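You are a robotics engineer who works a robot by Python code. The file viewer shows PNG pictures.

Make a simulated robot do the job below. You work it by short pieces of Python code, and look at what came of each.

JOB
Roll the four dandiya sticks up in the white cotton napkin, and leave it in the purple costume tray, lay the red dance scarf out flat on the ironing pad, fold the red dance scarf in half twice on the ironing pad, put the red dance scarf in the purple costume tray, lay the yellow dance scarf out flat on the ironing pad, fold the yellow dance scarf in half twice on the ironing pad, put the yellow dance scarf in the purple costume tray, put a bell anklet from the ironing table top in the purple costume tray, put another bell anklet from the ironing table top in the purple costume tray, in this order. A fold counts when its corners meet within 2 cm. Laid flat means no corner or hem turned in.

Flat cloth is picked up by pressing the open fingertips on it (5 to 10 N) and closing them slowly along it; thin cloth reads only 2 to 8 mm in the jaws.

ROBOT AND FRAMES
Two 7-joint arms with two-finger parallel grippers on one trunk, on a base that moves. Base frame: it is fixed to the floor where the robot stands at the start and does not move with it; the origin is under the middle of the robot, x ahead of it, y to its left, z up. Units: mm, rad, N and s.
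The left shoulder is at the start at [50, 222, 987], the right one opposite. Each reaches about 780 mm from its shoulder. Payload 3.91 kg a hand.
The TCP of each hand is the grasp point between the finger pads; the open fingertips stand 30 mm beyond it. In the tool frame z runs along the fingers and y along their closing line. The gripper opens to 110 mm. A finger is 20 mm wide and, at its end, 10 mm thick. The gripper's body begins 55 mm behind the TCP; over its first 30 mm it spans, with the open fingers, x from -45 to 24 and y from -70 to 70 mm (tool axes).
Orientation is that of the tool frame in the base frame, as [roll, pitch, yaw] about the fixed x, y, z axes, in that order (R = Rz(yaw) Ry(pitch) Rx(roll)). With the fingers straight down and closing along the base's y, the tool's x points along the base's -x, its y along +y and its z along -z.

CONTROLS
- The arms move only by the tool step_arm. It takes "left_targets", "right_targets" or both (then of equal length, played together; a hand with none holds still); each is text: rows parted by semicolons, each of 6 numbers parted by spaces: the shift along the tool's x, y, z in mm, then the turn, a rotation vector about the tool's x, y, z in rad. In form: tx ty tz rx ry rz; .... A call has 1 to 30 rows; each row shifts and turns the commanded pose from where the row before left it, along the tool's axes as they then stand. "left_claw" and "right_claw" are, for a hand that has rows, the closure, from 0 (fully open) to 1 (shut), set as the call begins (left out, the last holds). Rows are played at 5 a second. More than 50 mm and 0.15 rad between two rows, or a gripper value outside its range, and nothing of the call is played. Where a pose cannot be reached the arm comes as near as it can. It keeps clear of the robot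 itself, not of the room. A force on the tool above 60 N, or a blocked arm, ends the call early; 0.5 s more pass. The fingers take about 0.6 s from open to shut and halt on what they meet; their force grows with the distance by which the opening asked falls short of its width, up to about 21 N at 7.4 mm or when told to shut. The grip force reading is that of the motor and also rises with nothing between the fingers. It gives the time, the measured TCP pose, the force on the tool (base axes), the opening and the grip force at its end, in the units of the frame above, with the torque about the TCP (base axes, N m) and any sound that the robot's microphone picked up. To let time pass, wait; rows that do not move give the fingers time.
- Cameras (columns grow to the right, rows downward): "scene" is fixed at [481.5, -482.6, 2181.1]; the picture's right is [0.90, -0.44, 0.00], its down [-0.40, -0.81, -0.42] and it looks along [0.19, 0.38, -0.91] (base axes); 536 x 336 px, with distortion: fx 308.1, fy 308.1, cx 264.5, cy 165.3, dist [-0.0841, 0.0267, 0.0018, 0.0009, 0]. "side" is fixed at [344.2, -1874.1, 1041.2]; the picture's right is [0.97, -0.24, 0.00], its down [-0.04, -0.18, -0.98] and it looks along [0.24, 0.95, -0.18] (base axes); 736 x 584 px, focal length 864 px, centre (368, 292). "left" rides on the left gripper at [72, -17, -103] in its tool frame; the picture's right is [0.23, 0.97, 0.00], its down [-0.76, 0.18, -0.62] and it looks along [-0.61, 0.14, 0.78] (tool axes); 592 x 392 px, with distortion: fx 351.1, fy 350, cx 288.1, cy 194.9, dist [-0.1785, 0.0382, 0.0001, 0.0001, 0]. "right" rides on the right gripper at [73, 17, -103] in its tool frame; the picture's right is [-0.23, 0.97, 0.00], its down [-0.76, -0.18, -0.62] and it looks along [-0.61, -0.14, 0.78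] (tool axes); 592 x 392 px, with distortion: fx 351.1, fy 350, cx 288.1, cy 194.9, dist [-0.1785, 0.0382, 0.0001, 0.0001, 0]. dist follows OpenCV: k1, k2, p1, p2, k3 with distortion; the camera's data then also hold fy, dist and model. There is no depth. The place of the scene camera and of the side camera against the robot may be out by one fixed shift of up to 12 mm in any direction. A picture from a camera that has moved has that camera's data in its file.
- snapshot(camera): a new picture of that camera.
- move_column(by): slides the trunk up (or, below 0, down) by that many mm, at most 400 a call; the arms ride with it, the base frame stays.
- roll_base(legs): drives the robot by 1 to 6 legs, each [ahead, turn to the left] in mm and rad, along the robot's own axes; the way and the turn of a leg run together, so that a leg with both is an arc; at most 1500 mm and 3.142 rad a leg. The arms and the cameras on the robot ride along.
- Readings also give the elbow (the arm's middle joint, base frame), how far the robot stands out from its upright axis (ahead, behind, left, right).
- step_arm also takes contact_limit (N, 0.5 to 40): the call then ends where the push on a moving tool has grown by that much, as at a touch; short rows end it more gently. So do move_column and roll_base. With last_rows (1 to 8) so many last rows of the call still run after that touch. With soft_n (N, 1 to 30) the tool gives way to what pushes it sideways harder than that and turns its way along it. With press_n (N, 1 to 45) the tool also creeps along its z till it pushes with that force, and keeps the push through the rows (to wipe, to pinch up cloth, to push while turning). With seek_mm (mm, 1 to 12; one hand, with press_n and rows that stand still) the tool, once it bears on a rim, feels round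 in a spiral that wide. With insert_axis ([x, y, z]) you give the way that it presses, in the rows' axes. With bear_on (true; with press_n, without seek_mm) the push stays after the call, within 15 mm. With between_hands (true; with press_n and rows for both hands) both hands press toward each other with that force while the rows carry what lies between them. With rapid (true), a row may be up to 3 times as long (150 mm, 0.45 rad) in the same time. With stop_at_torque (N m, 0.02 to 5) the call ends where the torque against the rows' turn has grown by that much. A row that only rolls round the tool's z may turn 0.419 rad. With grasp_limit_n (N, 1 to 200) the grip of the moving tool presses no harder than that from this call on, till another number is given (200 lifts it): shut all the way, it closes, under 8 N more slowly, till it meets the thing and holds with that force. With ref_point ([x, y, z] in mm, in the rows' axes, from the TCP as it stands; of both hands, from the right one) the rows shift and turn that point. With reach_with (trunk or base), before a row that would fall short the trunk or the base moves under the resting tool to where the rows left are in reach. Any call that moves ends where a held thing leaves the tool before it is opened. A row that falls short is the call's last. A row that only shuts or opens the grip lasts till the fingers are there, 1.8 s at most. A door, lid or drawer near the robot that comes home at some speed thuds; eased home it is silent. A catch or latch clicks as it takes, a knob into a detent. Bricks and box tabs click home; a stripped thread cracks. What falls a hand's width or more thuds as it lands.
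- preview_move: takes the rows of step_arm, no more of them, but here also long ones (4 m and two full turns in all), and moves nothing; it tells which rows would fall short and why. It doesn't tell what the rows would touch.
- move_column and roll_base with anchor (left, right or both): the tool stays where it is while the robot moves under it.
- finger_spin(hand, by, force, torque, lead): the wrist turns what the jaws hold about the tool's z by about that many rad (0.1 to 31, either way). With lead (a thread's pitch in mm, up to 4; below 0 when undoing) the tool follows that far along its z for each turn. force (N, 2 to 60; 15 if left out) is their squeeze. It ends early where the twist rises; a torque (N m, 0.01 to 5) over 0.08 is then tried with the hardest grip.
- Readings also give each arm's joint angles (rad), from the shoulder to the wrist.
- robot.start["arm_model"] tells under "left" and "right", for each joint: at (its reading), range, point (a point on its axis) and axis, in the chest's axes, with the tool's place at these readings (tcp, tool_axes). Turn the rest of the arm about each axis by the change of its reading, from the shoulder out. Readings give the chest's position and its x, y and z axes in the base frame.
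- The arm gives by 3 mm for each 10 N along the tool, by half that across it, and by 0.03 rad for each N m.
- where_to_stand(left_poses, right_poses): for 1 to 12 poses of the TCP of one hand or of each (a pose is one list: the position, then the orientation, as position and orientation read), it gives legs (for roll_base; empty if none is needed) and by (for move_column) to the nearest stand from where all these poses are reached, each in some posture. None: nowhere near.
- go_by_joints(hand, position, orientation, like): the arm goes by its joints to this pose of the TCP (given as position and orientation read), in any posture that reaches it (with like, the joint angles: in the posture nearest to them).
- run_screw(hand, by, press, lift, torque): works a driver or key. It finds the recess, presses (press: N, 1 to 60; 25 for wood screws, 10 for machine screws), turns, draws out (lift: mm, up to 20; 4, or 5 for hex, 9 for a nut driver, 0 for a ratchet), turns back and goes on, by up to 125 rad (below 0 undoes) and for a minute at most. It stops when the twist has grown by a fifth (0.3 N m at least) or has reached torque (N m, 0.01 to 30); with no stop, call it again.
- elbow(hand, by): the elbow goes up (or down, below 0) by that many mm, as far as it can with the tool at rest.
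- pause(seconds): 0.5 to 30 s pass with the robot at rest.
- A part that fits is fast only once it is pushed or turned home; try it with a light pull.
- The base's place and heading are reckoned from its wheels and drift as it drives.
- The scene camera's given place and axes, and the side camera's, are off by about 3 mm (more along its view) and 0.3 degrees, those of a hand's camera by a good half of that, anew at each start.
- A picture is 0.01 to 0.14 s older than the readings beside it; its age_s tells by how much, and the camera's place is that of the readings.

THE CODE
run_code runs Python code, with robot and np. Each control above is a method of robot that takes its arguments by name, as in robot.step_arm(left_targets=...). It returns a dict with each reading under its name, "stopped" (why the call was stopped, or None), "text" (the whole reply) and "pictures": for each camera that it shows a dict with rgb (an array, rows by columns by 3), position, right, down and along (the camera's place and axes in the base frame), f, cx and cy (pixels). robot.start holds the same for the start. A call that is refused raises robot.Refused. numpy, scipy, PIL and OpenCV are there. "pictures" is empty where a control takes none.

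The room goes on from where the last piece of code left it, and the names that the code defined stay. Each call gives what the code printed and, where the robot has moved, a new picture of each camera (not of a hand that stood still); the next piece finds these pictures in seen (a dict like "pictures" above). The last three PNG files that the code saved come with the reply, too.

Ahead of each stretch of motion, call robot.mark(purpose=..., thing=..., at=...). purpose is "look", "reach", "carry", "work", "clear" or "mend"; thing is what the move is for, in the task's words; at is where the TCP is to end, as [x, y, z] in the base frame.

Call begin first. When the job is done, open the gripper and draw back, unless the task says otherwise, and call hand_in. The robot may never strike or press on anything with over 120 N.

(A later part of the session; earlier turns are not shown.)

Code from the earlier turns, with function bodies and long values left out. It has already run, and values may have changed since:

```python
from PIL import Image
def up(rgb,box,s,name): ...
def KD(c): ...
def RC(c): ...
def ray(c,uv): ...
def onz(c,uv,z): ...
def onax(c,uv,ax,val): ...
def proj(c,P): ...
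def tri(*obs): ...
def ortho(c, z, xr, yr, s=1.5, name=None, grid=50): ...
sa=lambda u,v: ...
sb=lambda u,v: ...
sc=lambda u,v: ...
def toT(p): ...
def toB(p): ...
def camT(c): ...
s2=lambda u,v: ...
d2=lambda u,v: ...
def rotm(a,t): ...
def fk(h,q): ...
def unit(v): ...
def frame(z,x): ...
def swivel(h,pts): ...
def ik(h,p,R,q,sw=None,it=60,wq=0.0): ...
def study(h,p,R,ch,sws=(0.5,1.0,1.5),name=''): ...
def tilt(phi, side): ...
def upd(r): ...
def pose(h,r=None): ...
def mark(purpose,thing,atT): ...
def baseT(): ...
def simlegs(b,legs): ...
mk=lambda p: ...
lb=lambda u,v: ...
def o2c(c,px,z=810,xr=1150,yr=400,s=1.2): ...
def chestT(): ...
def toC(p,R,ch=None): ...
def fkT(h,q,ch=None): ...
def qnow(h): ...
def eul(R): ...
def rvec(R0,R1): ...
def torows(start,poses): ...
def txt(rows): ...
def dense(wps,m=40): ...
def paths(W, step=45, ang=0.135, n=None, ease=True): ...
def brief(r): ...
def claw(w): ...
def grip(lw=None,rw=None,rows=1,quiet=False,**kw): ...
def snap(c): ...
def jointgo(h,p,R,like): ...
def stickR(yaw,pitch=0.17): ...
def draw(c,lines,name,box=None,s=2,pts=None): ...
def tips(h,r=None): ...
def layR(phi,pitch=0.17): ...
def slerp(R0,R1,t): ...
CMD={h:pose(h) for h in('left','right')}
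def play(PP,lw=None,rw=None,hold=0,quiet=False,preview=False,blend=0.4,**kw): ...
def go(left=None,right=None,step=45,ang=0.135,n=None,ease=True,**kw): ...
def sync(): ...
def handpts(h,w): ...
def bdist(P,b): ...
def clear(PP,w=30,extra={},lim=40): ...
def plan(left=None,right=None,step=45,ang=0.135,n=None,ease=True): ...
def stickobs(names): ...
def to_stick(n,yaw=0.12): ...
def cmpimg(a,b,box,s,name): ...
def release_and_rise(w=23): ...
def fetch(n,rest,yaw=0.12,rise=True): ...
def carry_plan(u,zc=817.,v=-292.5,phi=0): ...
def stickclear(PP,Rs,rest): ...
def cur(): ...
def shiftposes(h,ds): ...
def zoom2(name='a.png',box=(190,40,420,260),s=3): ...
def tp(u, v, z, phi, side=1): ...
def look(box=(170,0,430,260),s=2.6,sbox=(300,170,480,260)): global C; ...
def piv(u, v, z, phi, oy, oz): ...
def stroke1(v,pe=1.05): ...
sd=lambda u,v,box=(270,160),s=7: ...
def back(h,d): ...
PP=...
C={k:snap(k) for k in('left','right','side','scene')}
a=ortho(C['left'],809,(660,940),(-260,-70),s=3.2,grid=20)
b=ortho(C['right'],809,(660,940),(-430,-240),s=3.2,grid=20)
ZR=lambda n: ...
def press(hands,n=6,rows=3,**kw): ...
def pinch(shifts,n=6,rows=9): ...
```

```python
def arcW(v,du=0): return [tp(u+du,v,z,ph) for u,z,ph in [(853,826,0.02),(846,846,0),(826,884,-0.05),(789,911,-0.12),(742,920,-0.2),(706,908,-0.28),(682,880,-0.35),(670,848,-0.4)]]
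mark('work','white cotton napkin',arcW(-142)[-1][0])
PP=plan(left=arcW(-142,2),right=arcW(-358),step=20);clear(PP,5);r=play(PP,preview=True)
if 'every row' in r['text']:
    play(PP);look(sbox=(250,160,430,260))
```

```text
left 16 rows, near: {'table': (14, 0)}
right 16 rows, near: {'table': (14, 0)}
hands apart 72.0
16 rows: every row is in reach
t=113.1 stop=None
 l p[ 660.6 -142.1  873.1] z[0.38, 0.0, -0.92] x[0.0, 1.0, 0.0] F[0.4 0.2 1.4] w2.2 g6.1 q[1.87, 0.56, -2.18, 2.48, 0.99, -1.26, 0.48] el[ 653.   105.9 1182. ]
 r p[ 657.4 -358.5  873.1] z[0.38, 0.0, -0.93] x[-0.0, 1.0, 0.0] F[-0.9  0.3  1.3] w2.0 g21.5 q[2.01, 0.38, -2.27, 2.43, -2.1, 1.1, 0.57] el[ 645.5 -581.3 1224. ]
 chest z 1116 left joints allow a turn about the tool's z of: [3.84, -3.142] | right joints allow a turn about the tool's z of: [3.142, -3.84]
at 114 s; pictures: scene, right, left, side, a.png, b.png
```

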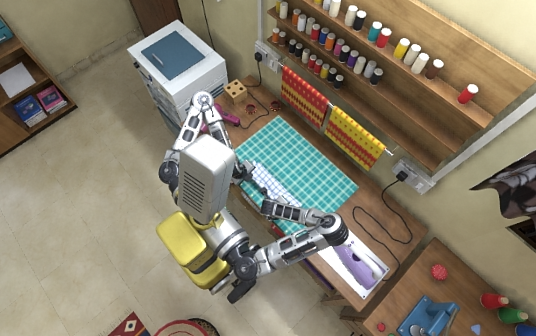

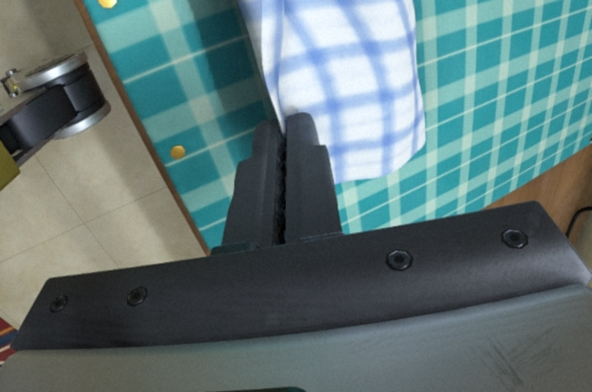

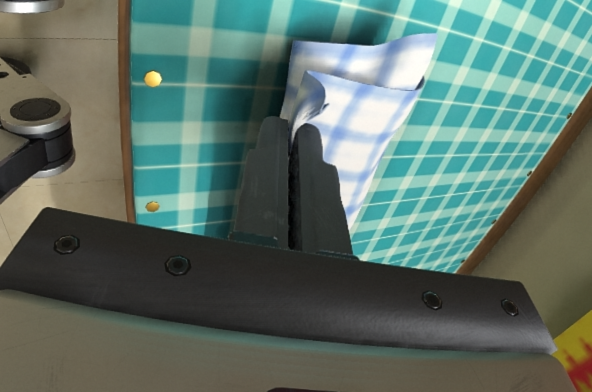

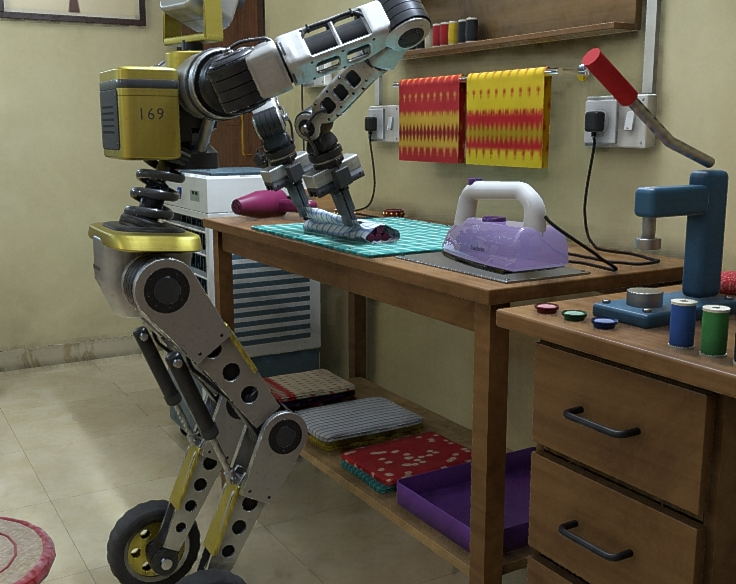

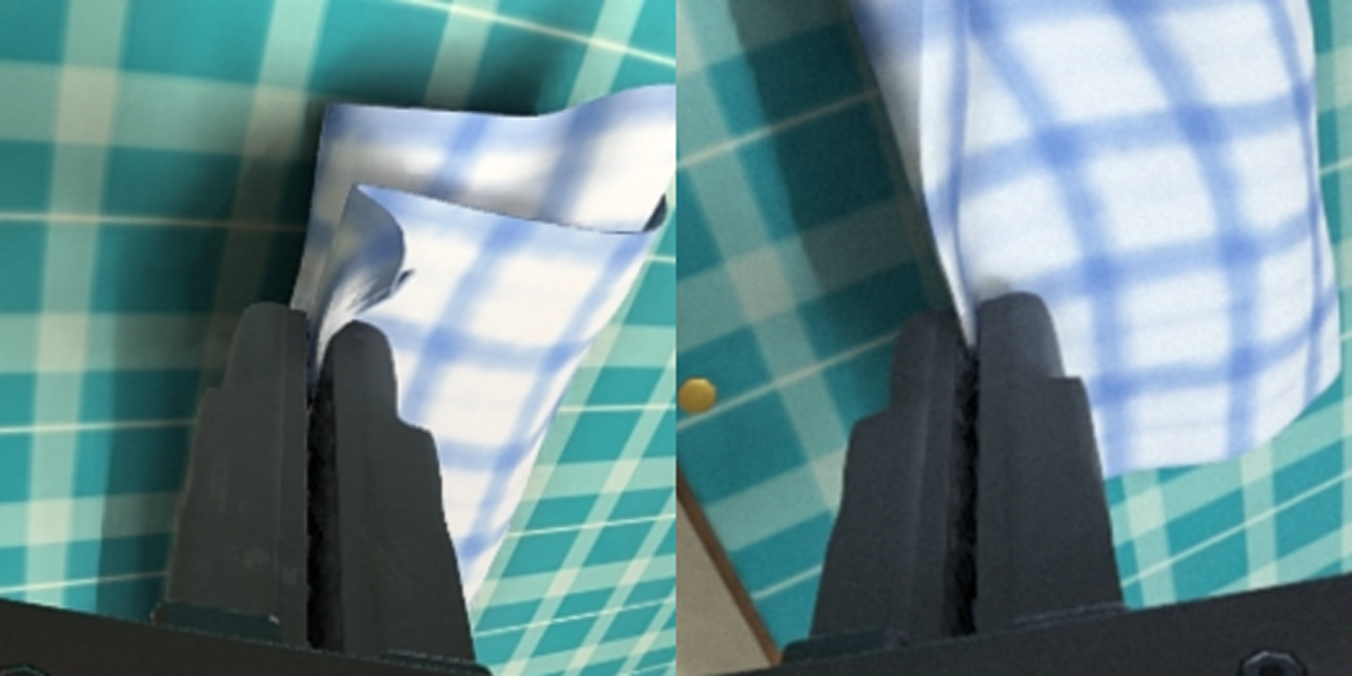

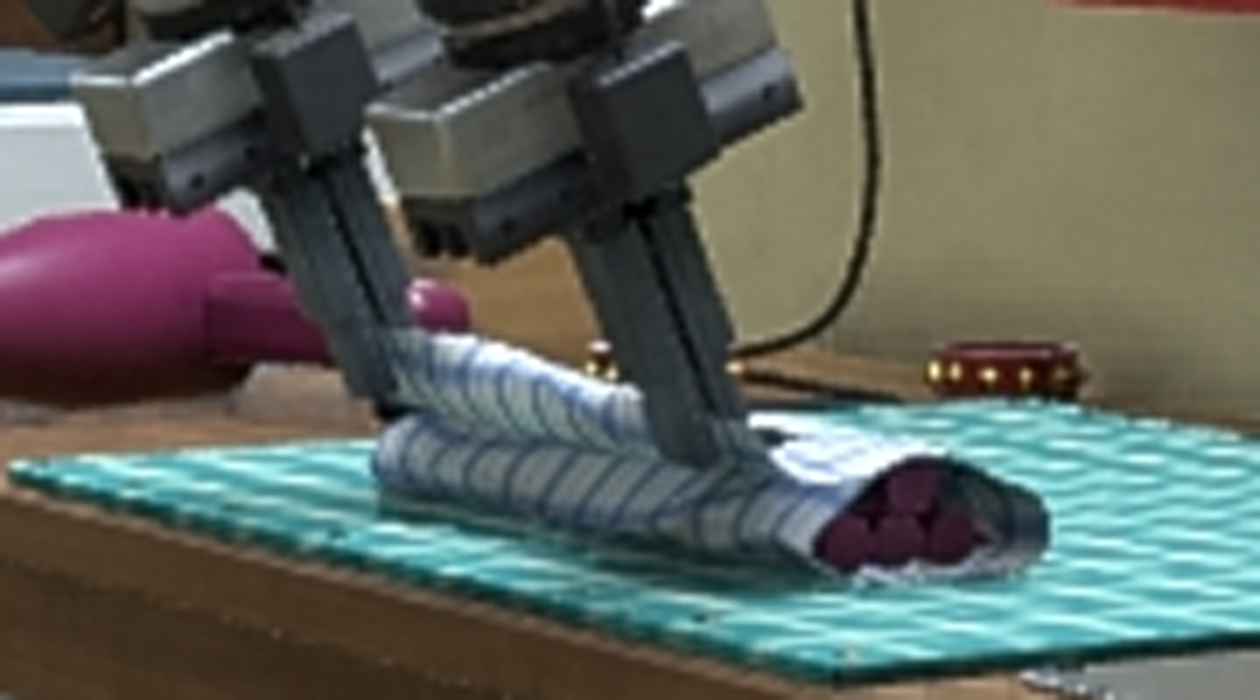

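```python
OFFS=np.array([5,0,-6.])
f=lambda p,v:onax(C['side'],sd(*p,box=(250,160)),1,v)+OFFS
for n,p,v in [('A',(845,545),-386),('B',(900,540),-386),('C',(952,535),-386),('D',(912,490),-386),('front bulge R',(1050,520),-400),('rear R',(815,545),-402),('rear L',(375,460),-102),('rear L low',(385,490),-102),('top L',(420,330),-112)]: print(n,f(p,v))
a=ortho(C['left'],828,(620,800),(-220,-60),s=4,grid=20);b=ortho(C['right'],828,(620,800),(-430,-270),s=4,grid=20)
Image.fromarray(np.hstack([a,b])).save('a.png')
up(C['left']['rgb'],(240,10,460,240),5,'b.png')
ortho(camT(seen['scene']),828,(600,850),(-450,-50),s=3,name='c.png');
```

```text
A [ 698.9 -386.   818.6]
B [ 717.6 -386.   818.9]
C [ 735.6 -386.   819.2]
D [ 721.7 -386.   833.3]
front bulge R [ 760.8 -400.   823.6]
rear R [ 679.3 -402.   821.5]
rear L [ 687.  -102.   817.4]
rear L low [ 690.5 -102.   807.2]
top L [ 699.1 -112.   860.5]
at 114 s; pictures: a.png, b.png, c.png
```

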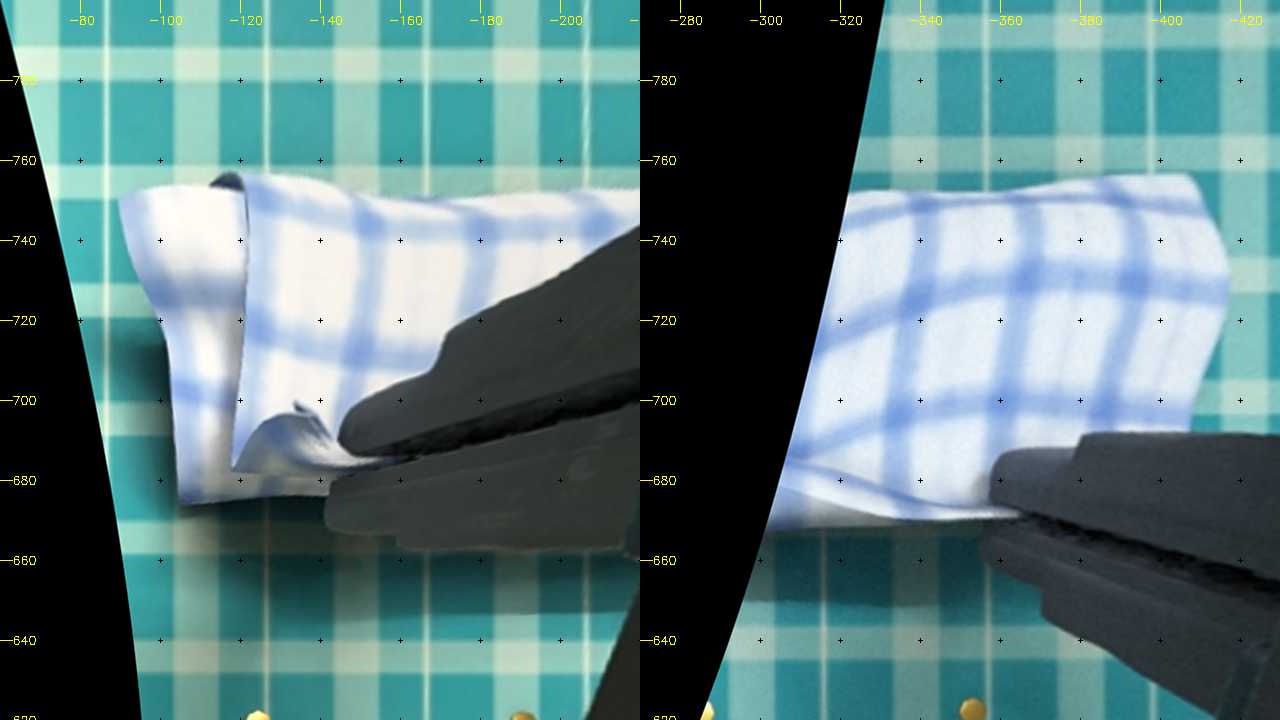

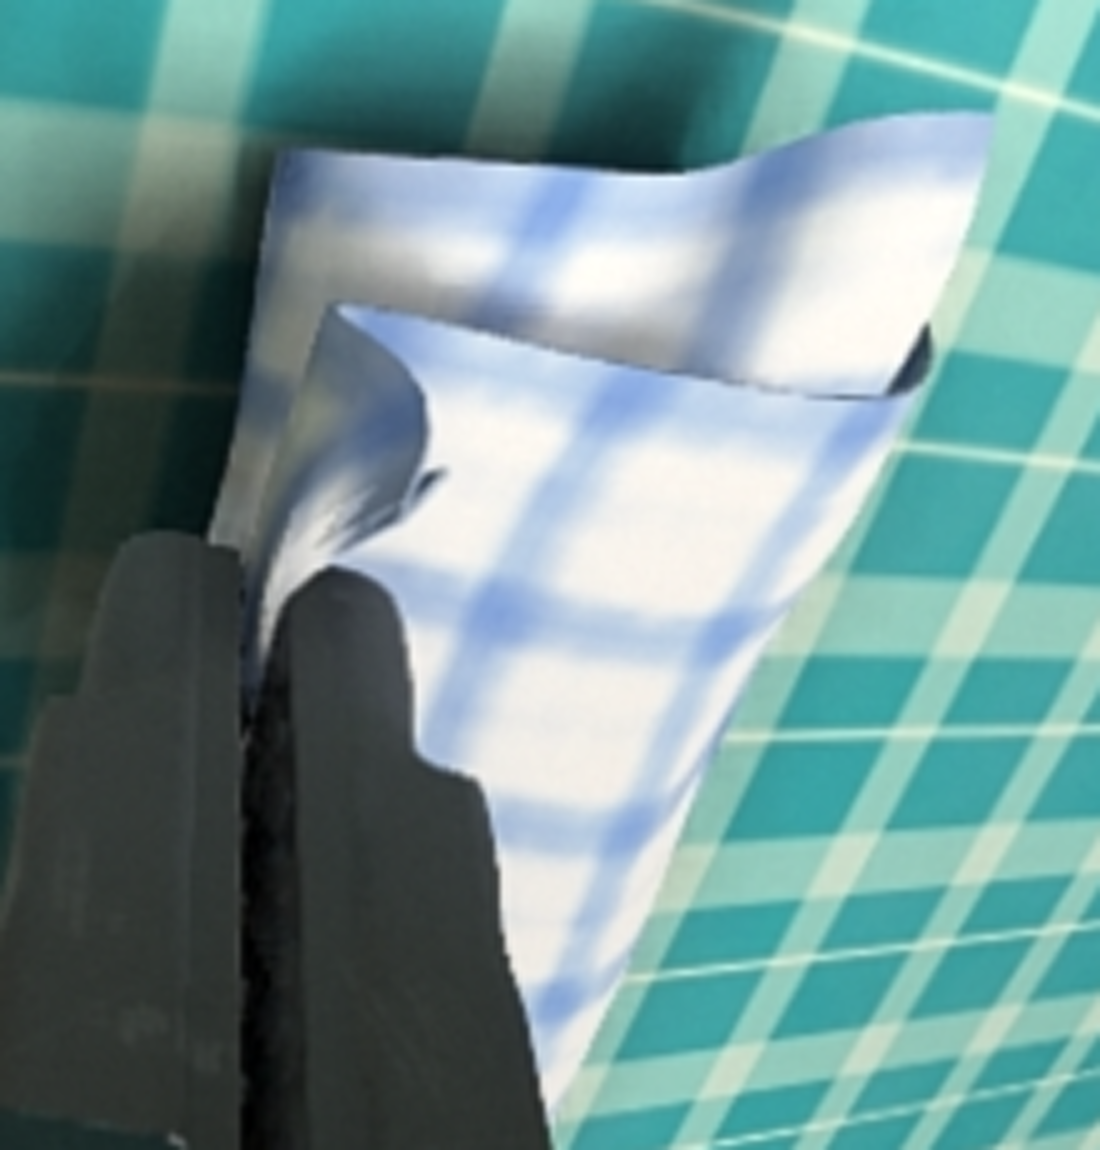

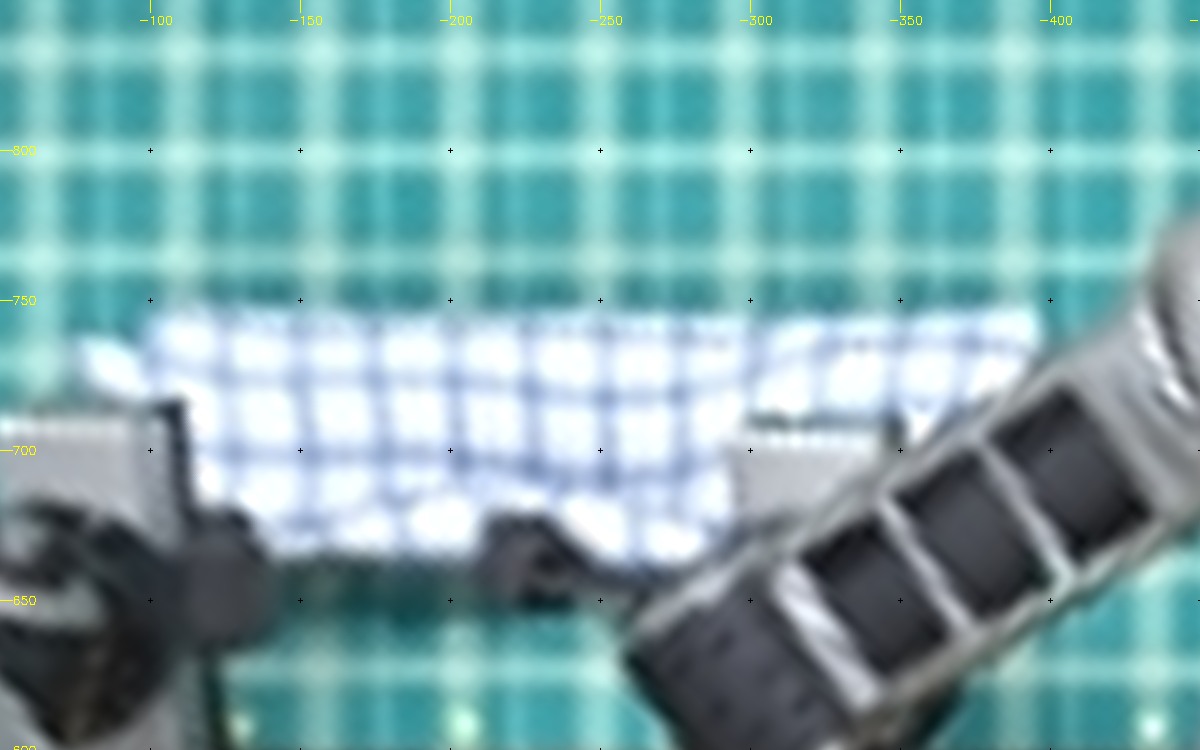

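```python
go(left=[tp(666,-142,836,-0.42),tp(665,-142,825,-0.42)],right=[tp(662,-358,836,-0.42),tp(659,-358,825,-0.42)],n=4)
look(sbox=(250,160,430,260))
```

```text
t=115.0 stop=None
 l p[ 653.4 -141.1  850.6] z[0.41, 0.0, -0.91] x[0.0, 1.0, 0.0] F[1.4 0.3 2. ] w2.2 g5.6 q[1.8, 0.52, -2.24, 2.48, 0.84, -1.29, 0.58] el[ 661.5   96.1 1165. ]
 r p[ 646.6 -358.4  850.8] z[0.41, 0.0, -0.91] x[-0.0, 1.0, 0.0] F[-0.4 -0.3  0.8] w2.0 g21.0 q[1.92, 0.34, -2.31, 2.45, -2.25, 1.16, 0.69] el[ 657.4 -569.2 1201. ]
 chest z 1117 left joints allow a turn about the tool's z of: [3.84, -3.316] | right joints allow a turn about the tool's z of: [3.316, -4.014]
at 115 s; pictures: scene, right, left, side, a.png, b.png
```

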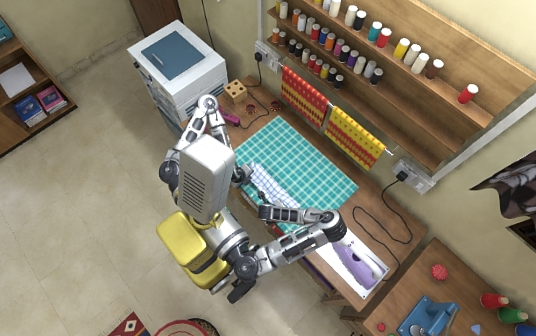

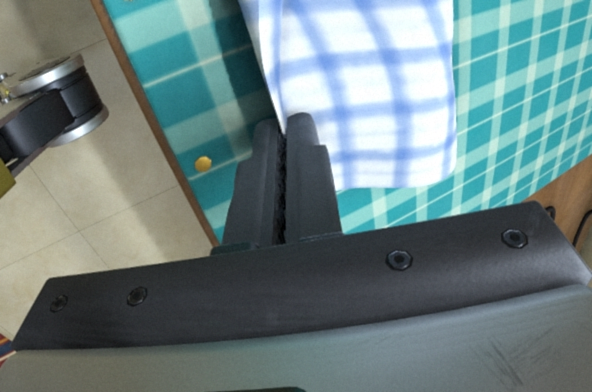

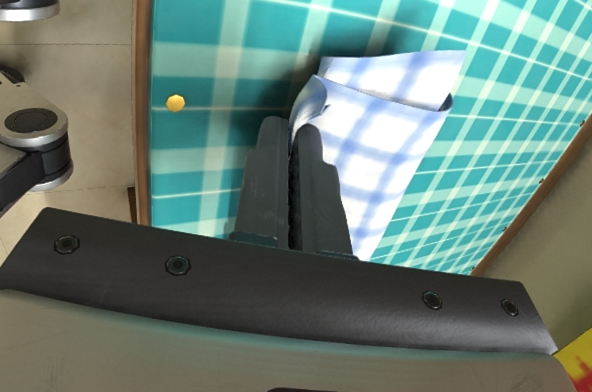

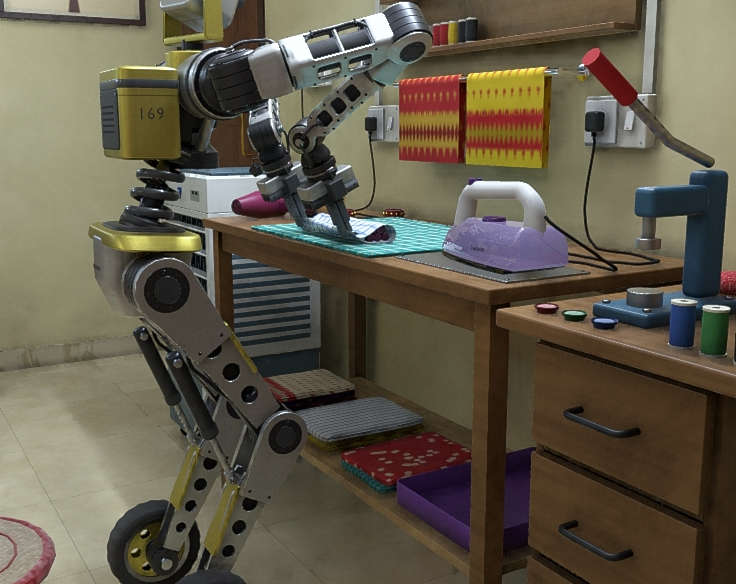

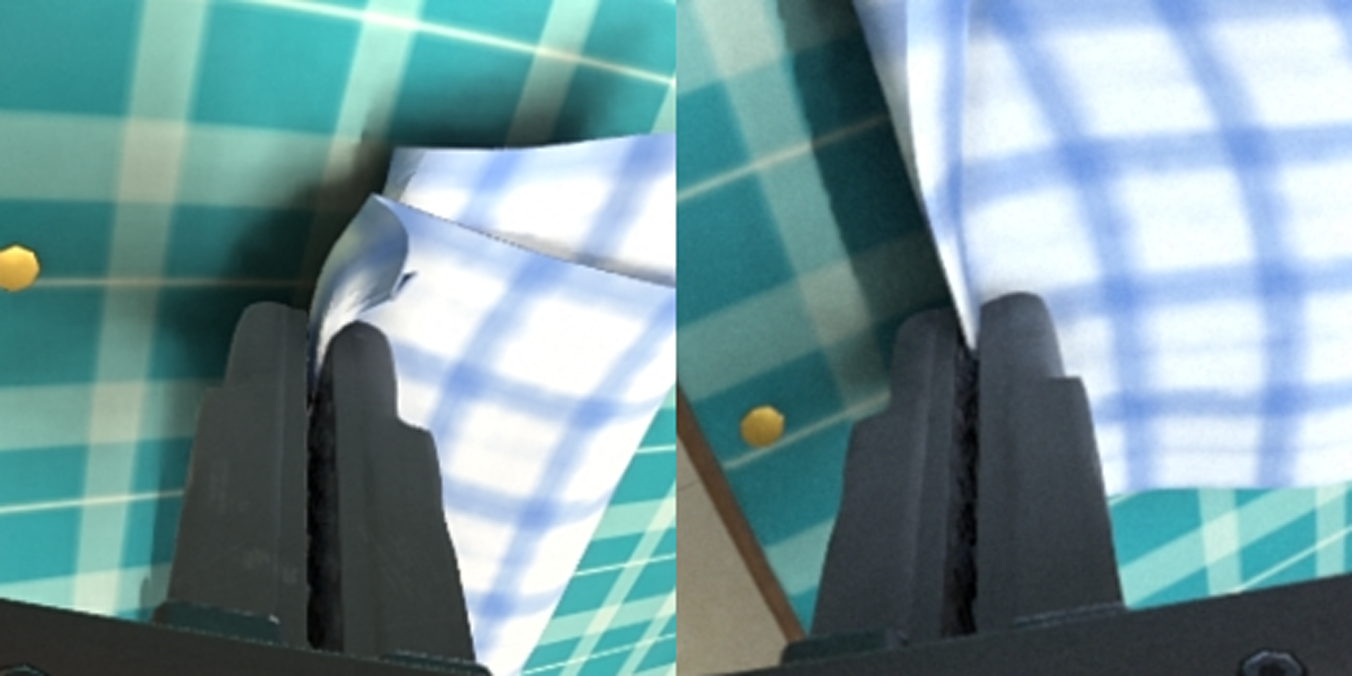

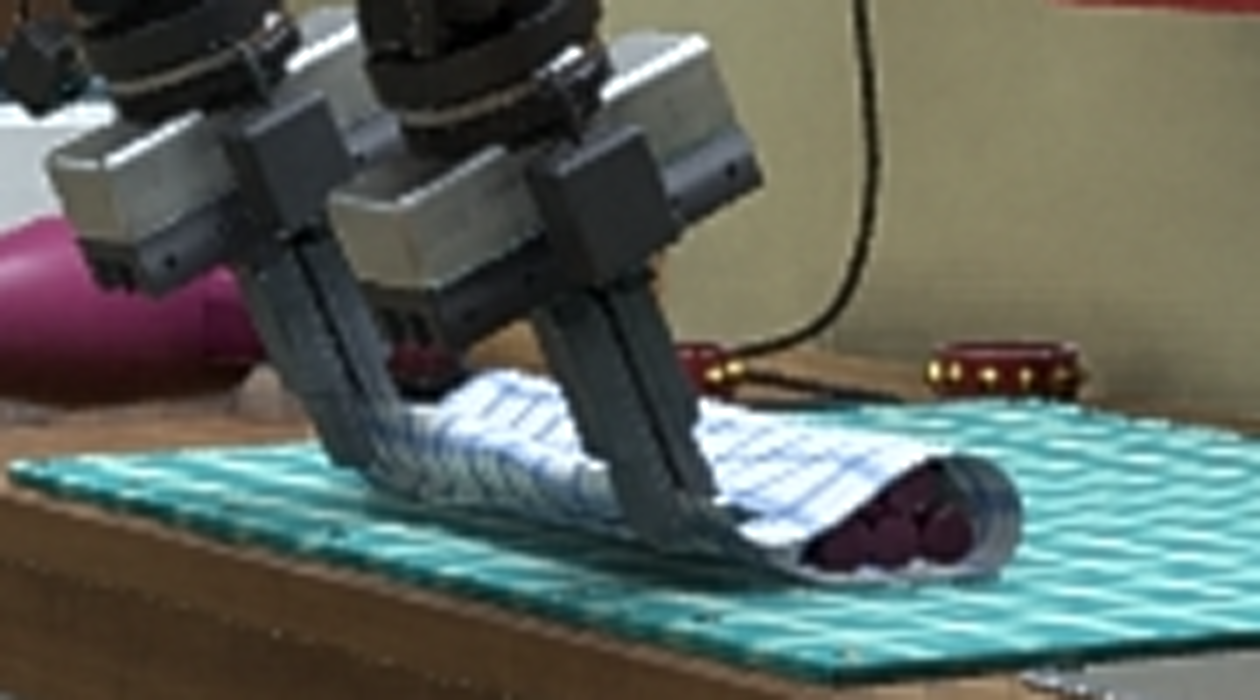

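```python
mark('clear','white cotton napkin',tp(655,-142,858,-0.15)[0])
go(left=[tp(657,-142,828,-0.33),tp(652,-142,840,-0.25),tp(655,-142,862,-0.15)],right=[tp(652,-358,828,-0.33),tp(648,-358,840,-0.25),tp(652,-358,862,-0.15)],lw=44,rw=44,n=5,quiet=True)
mark('reach','rolled napkin',tp(715,-250,870,0)[0])
PP=plan(left=[tp(690,-70,878,-0.05),tp(715,-20,880,0)],right=[tp(685,-320,872,-0.05),tp(715,-251,872,0)],step=35);clear(PP,86)
play(PP,rw=84,blend=0.8)
C={k:snap(k) for k in('left','right','side','scene')}
a=ortho(C['left'],825,(600,800),(-260,-60),s=3.2,grid=20);b=ortho(C['right'],825,(600,800),(-430,-190),s=3.2,grid=20)
Image.fromarray(np.hstack([a,b])).save('a.png');up(C['side']['rgb'],(250,160,430,260),7,'b.png')
```

```text
left 6 rows, near: {}
right 6 rows, near: {}
hands apart 81.0
t=118.1 stop=None
 l p[714.9 -19.1 909.2] z[0.01, 0.0, -1.0] x[0.0, 1.0, 0.0] F[ 0.2 -1.9  0.7] w43.8 g0.1 q[2.0, 1.04, -2.14, 2.13, 1.65, -1.29, -0.53] el[ 557.7  210.3 1176. ]
 r p[ 714.7 -250.9  901.4] z[0.0, -0.0, -1.0] x[-0.0, 1.0, -0.0] F[-2.1  0.1 -0.6] w84.0 g0.0 q[1.94, 0.13, -2.04, 1.78, -1.27, 1.12, -0.11] el[ 666.4 -507.2 1214. ]
 chest z 1116 left joints allow a turn about the tool's z of: [2.443, -3.491] | right joints allow a turn about the tool's z of: [3.665, -2.793]
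at 118 s; pictures: scene, right, left, side, a.png, b.png
```

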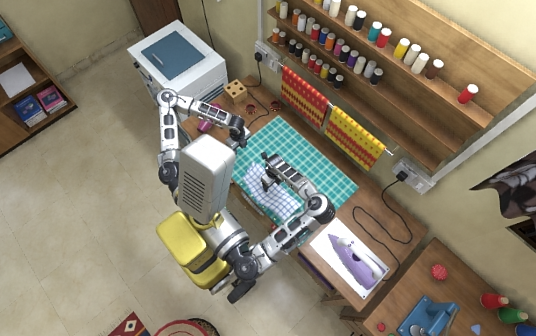

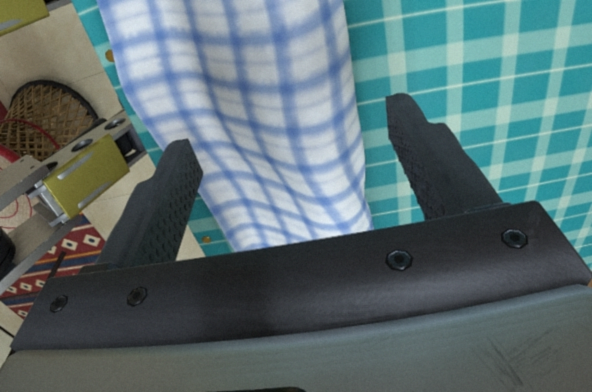

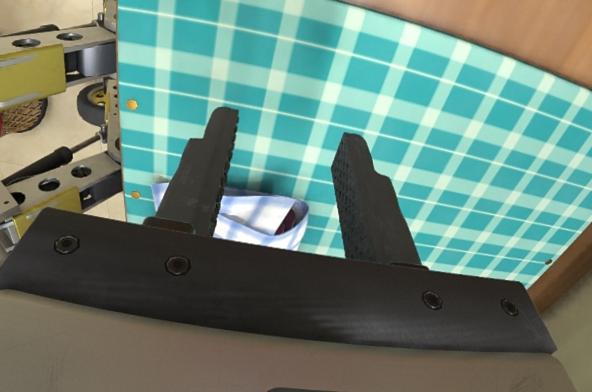

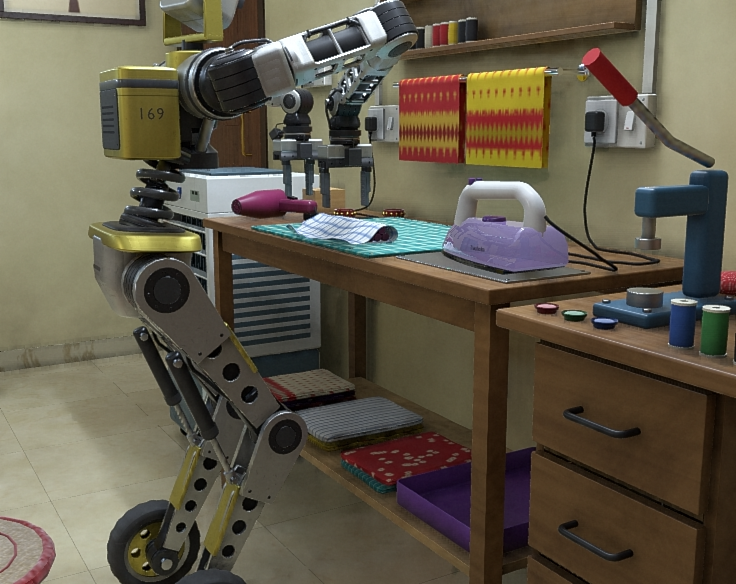

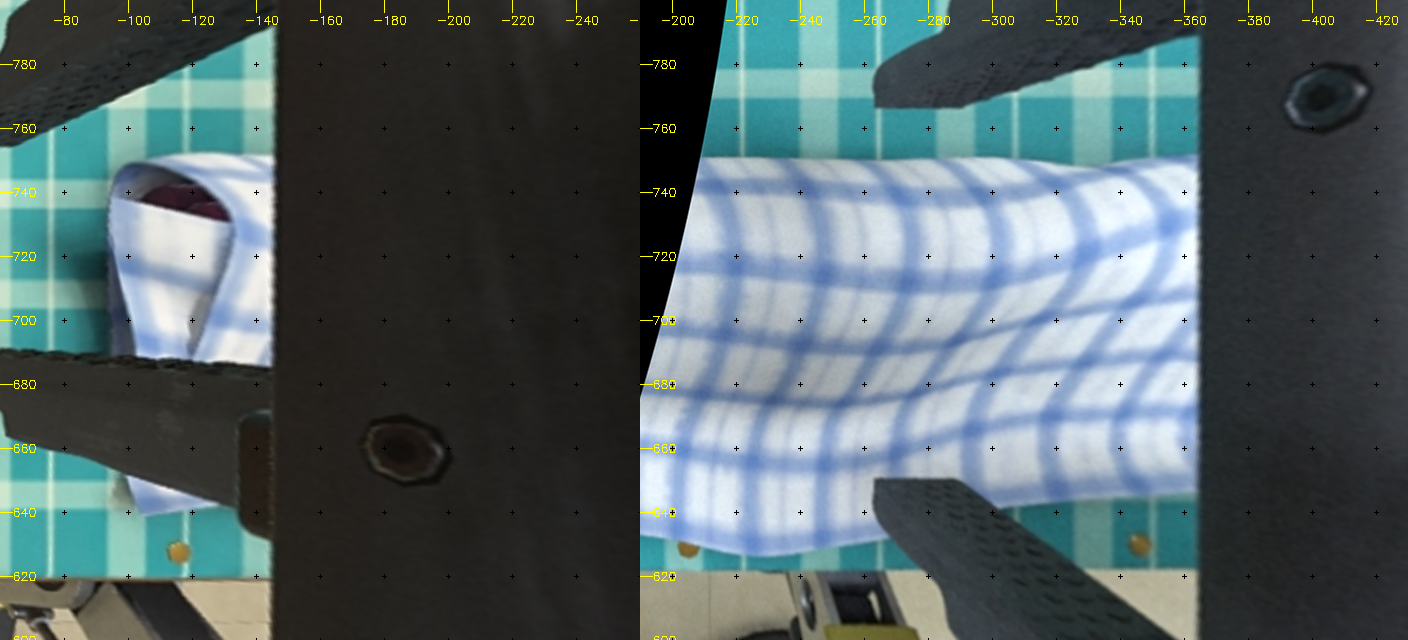

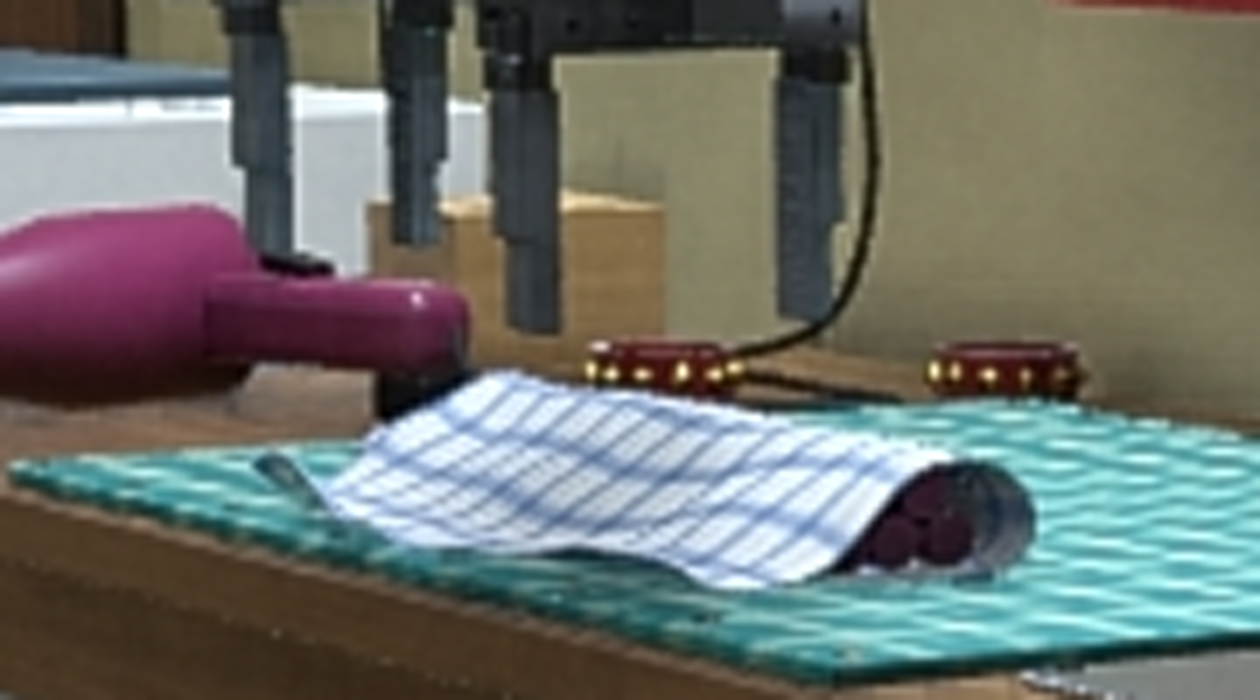

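```python
go(right=[tp(715,-250,850,0),tp(715,-250,811,0)],step=20,quiet=True)
mark('work','rolled napkin',tp(715,-250,811,0)[0])
r=grip(rw=0,rows=8,grasp_limit_n=7.5)
r=grip(rw=0,rows=2,grasp_limit_n=15)
look(sbox=(250,160,430,260))
```

```text
t=123.2 stop=None
 l p[714.8 -19.4 909.2] z[0.01, 0.0, -1.0] x[0.0, 1.0, 0.0] F[ 0.2 -1.8  0.6] w43.8 g0.1 q[2.0, 1.04, -2.14, 2.14, 1.65, -1.29, -0.52] el[ 557.7  210.3 1176. ]
 r p[ 715.7 -250.1  840.9] z[-0.0, 0.0, -1.0] x[-0.0, 1.0, 0.0] F[-1.1  0.2 -0.3] w55.6 g6.6 q[1.82, 0.09, -2.12, 1.74, -1.38, 1.02, -0.08] el[ 678. -496. 1178.]
 chest z 1116 right joints allow a turn about the tool's z of: [3.491, -2.793]
t=123.7 stop=None
 l p[714.8 -19.4 909.2] z[0.01, 0.0, -1.0] x[0.0, 1.0, 0.0] F[ 0.1 -2.1  0.5] w43.8 g0.0 q[2.0, 1.04, -2.14, 2.14, 1.65, -1.29, -0.52] el[ 557.7  210.3 1176. ]
 r p[ 715.8 -250.   841.1] z[-0.0, 0.0, -1.0] x[-0.0, 1.0, 0.0] F[-1.   0.2 -0.2] w55.2 g14.5 q[1.82, 0.09, -2.12, 1.74, -1.38, 1.02, -0.08] el[ 678. -496. 1178.]
 chest z 1116 right joints allow a turn about the tool's z of: [3.491, -2.793]
at 124 s; pictures: scene, right, side, a.png, b.png
```

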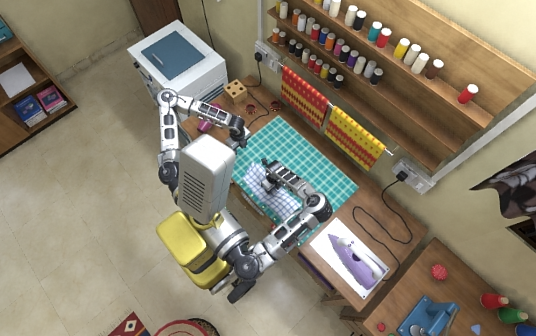

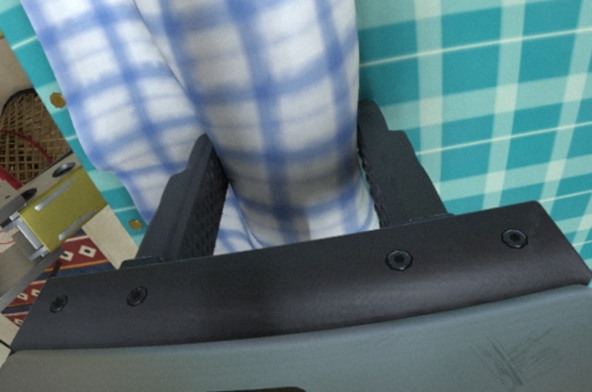

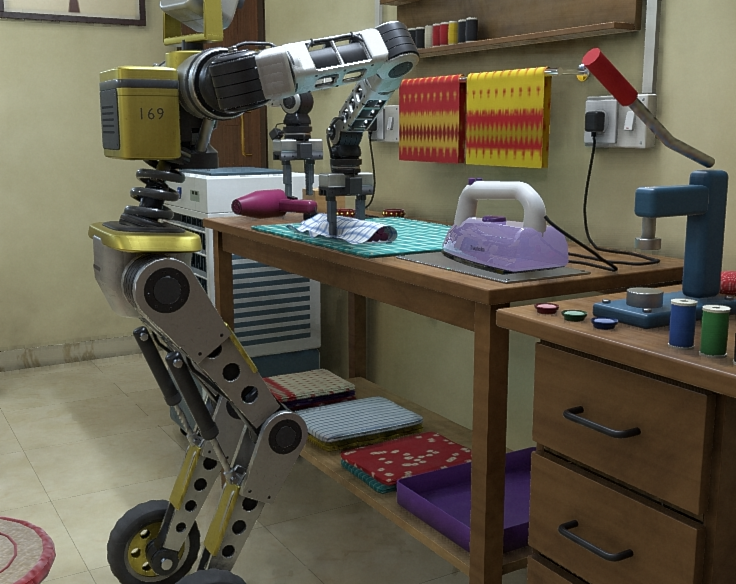

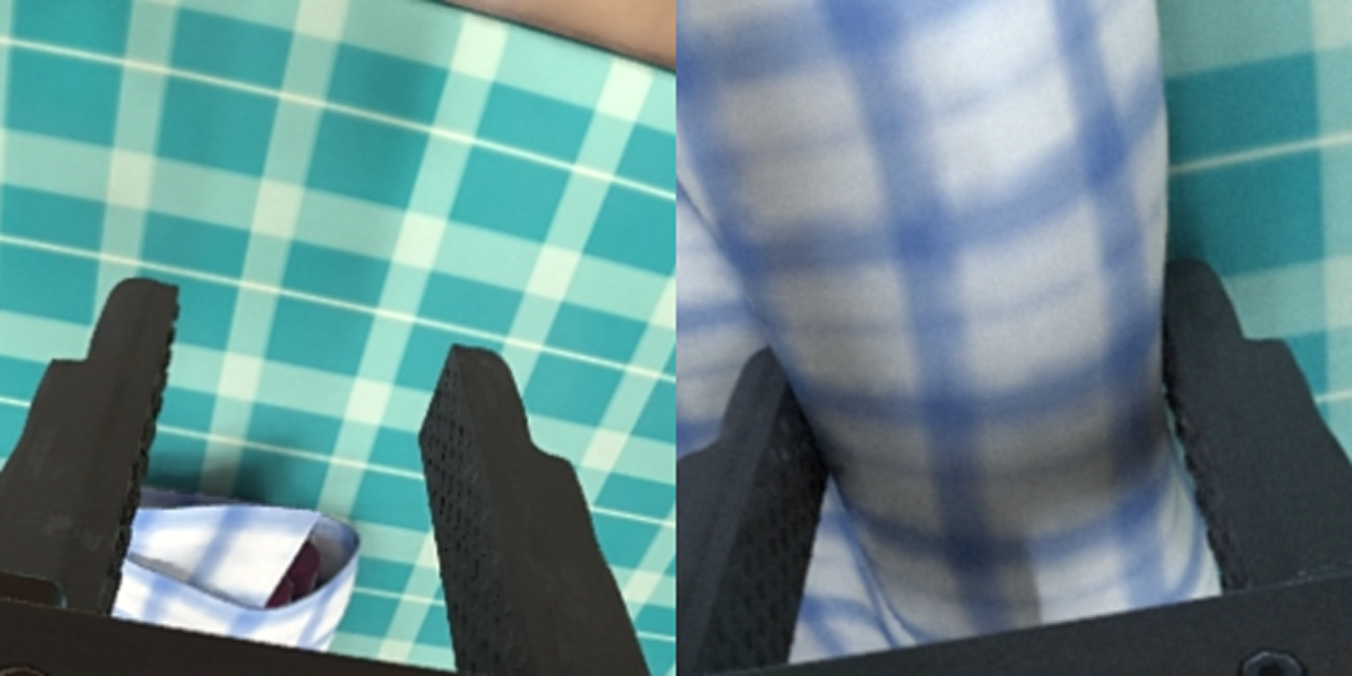

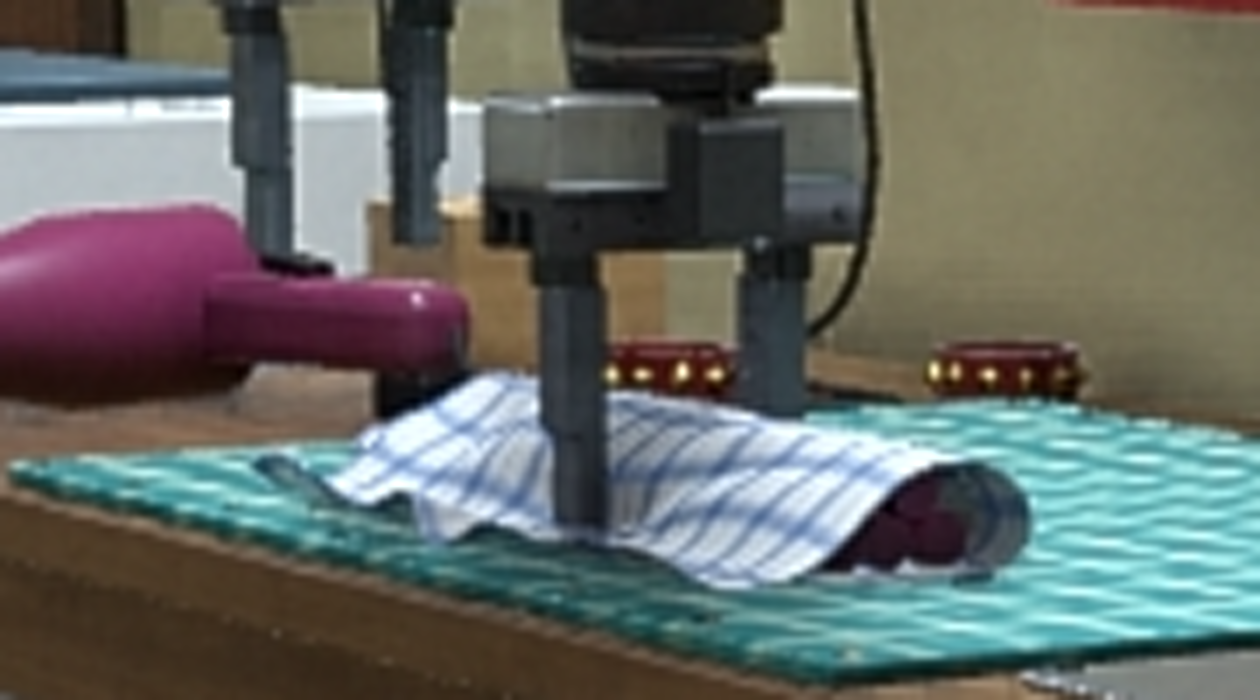

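```python
r=go(right=[tp(718,-250,822,0),tp(740,-250,848,0),tp(770,-250,868,0)],step=10)
look(sbox=(270,150,450,250))
```

```text
t=128.9 stop=None
 l p[714.9 -19.5 909.1] z[0.01, 0.0, -1.0] x[0.0, 1.0, 0.0] F[ 0.1 -2.   0.7] w43.8 g0.0 q[2.01, 1.04, -2.14, 2.14, 1.65, -1.29, -0.52] el[ 557.7  210.3 1176. ]
 r p[ 770.5 -250.2  897.9] z[-0.0, 0.0, -1.0] x[-0.0, 1.0, 0.0] F[-1.   1.  -0.9] w38.0 g14.0 q[1.86, 0.12, -2.02, 1.54, -1.25, 1.18, -0.3] el[ 674.1 -502.2 1192. ]
 chest z 1116 right joints allow a turn about the tool's z of: [3.665, -2.618]
at 129 s; pictures: scene, right, side, a.png, b.png
```

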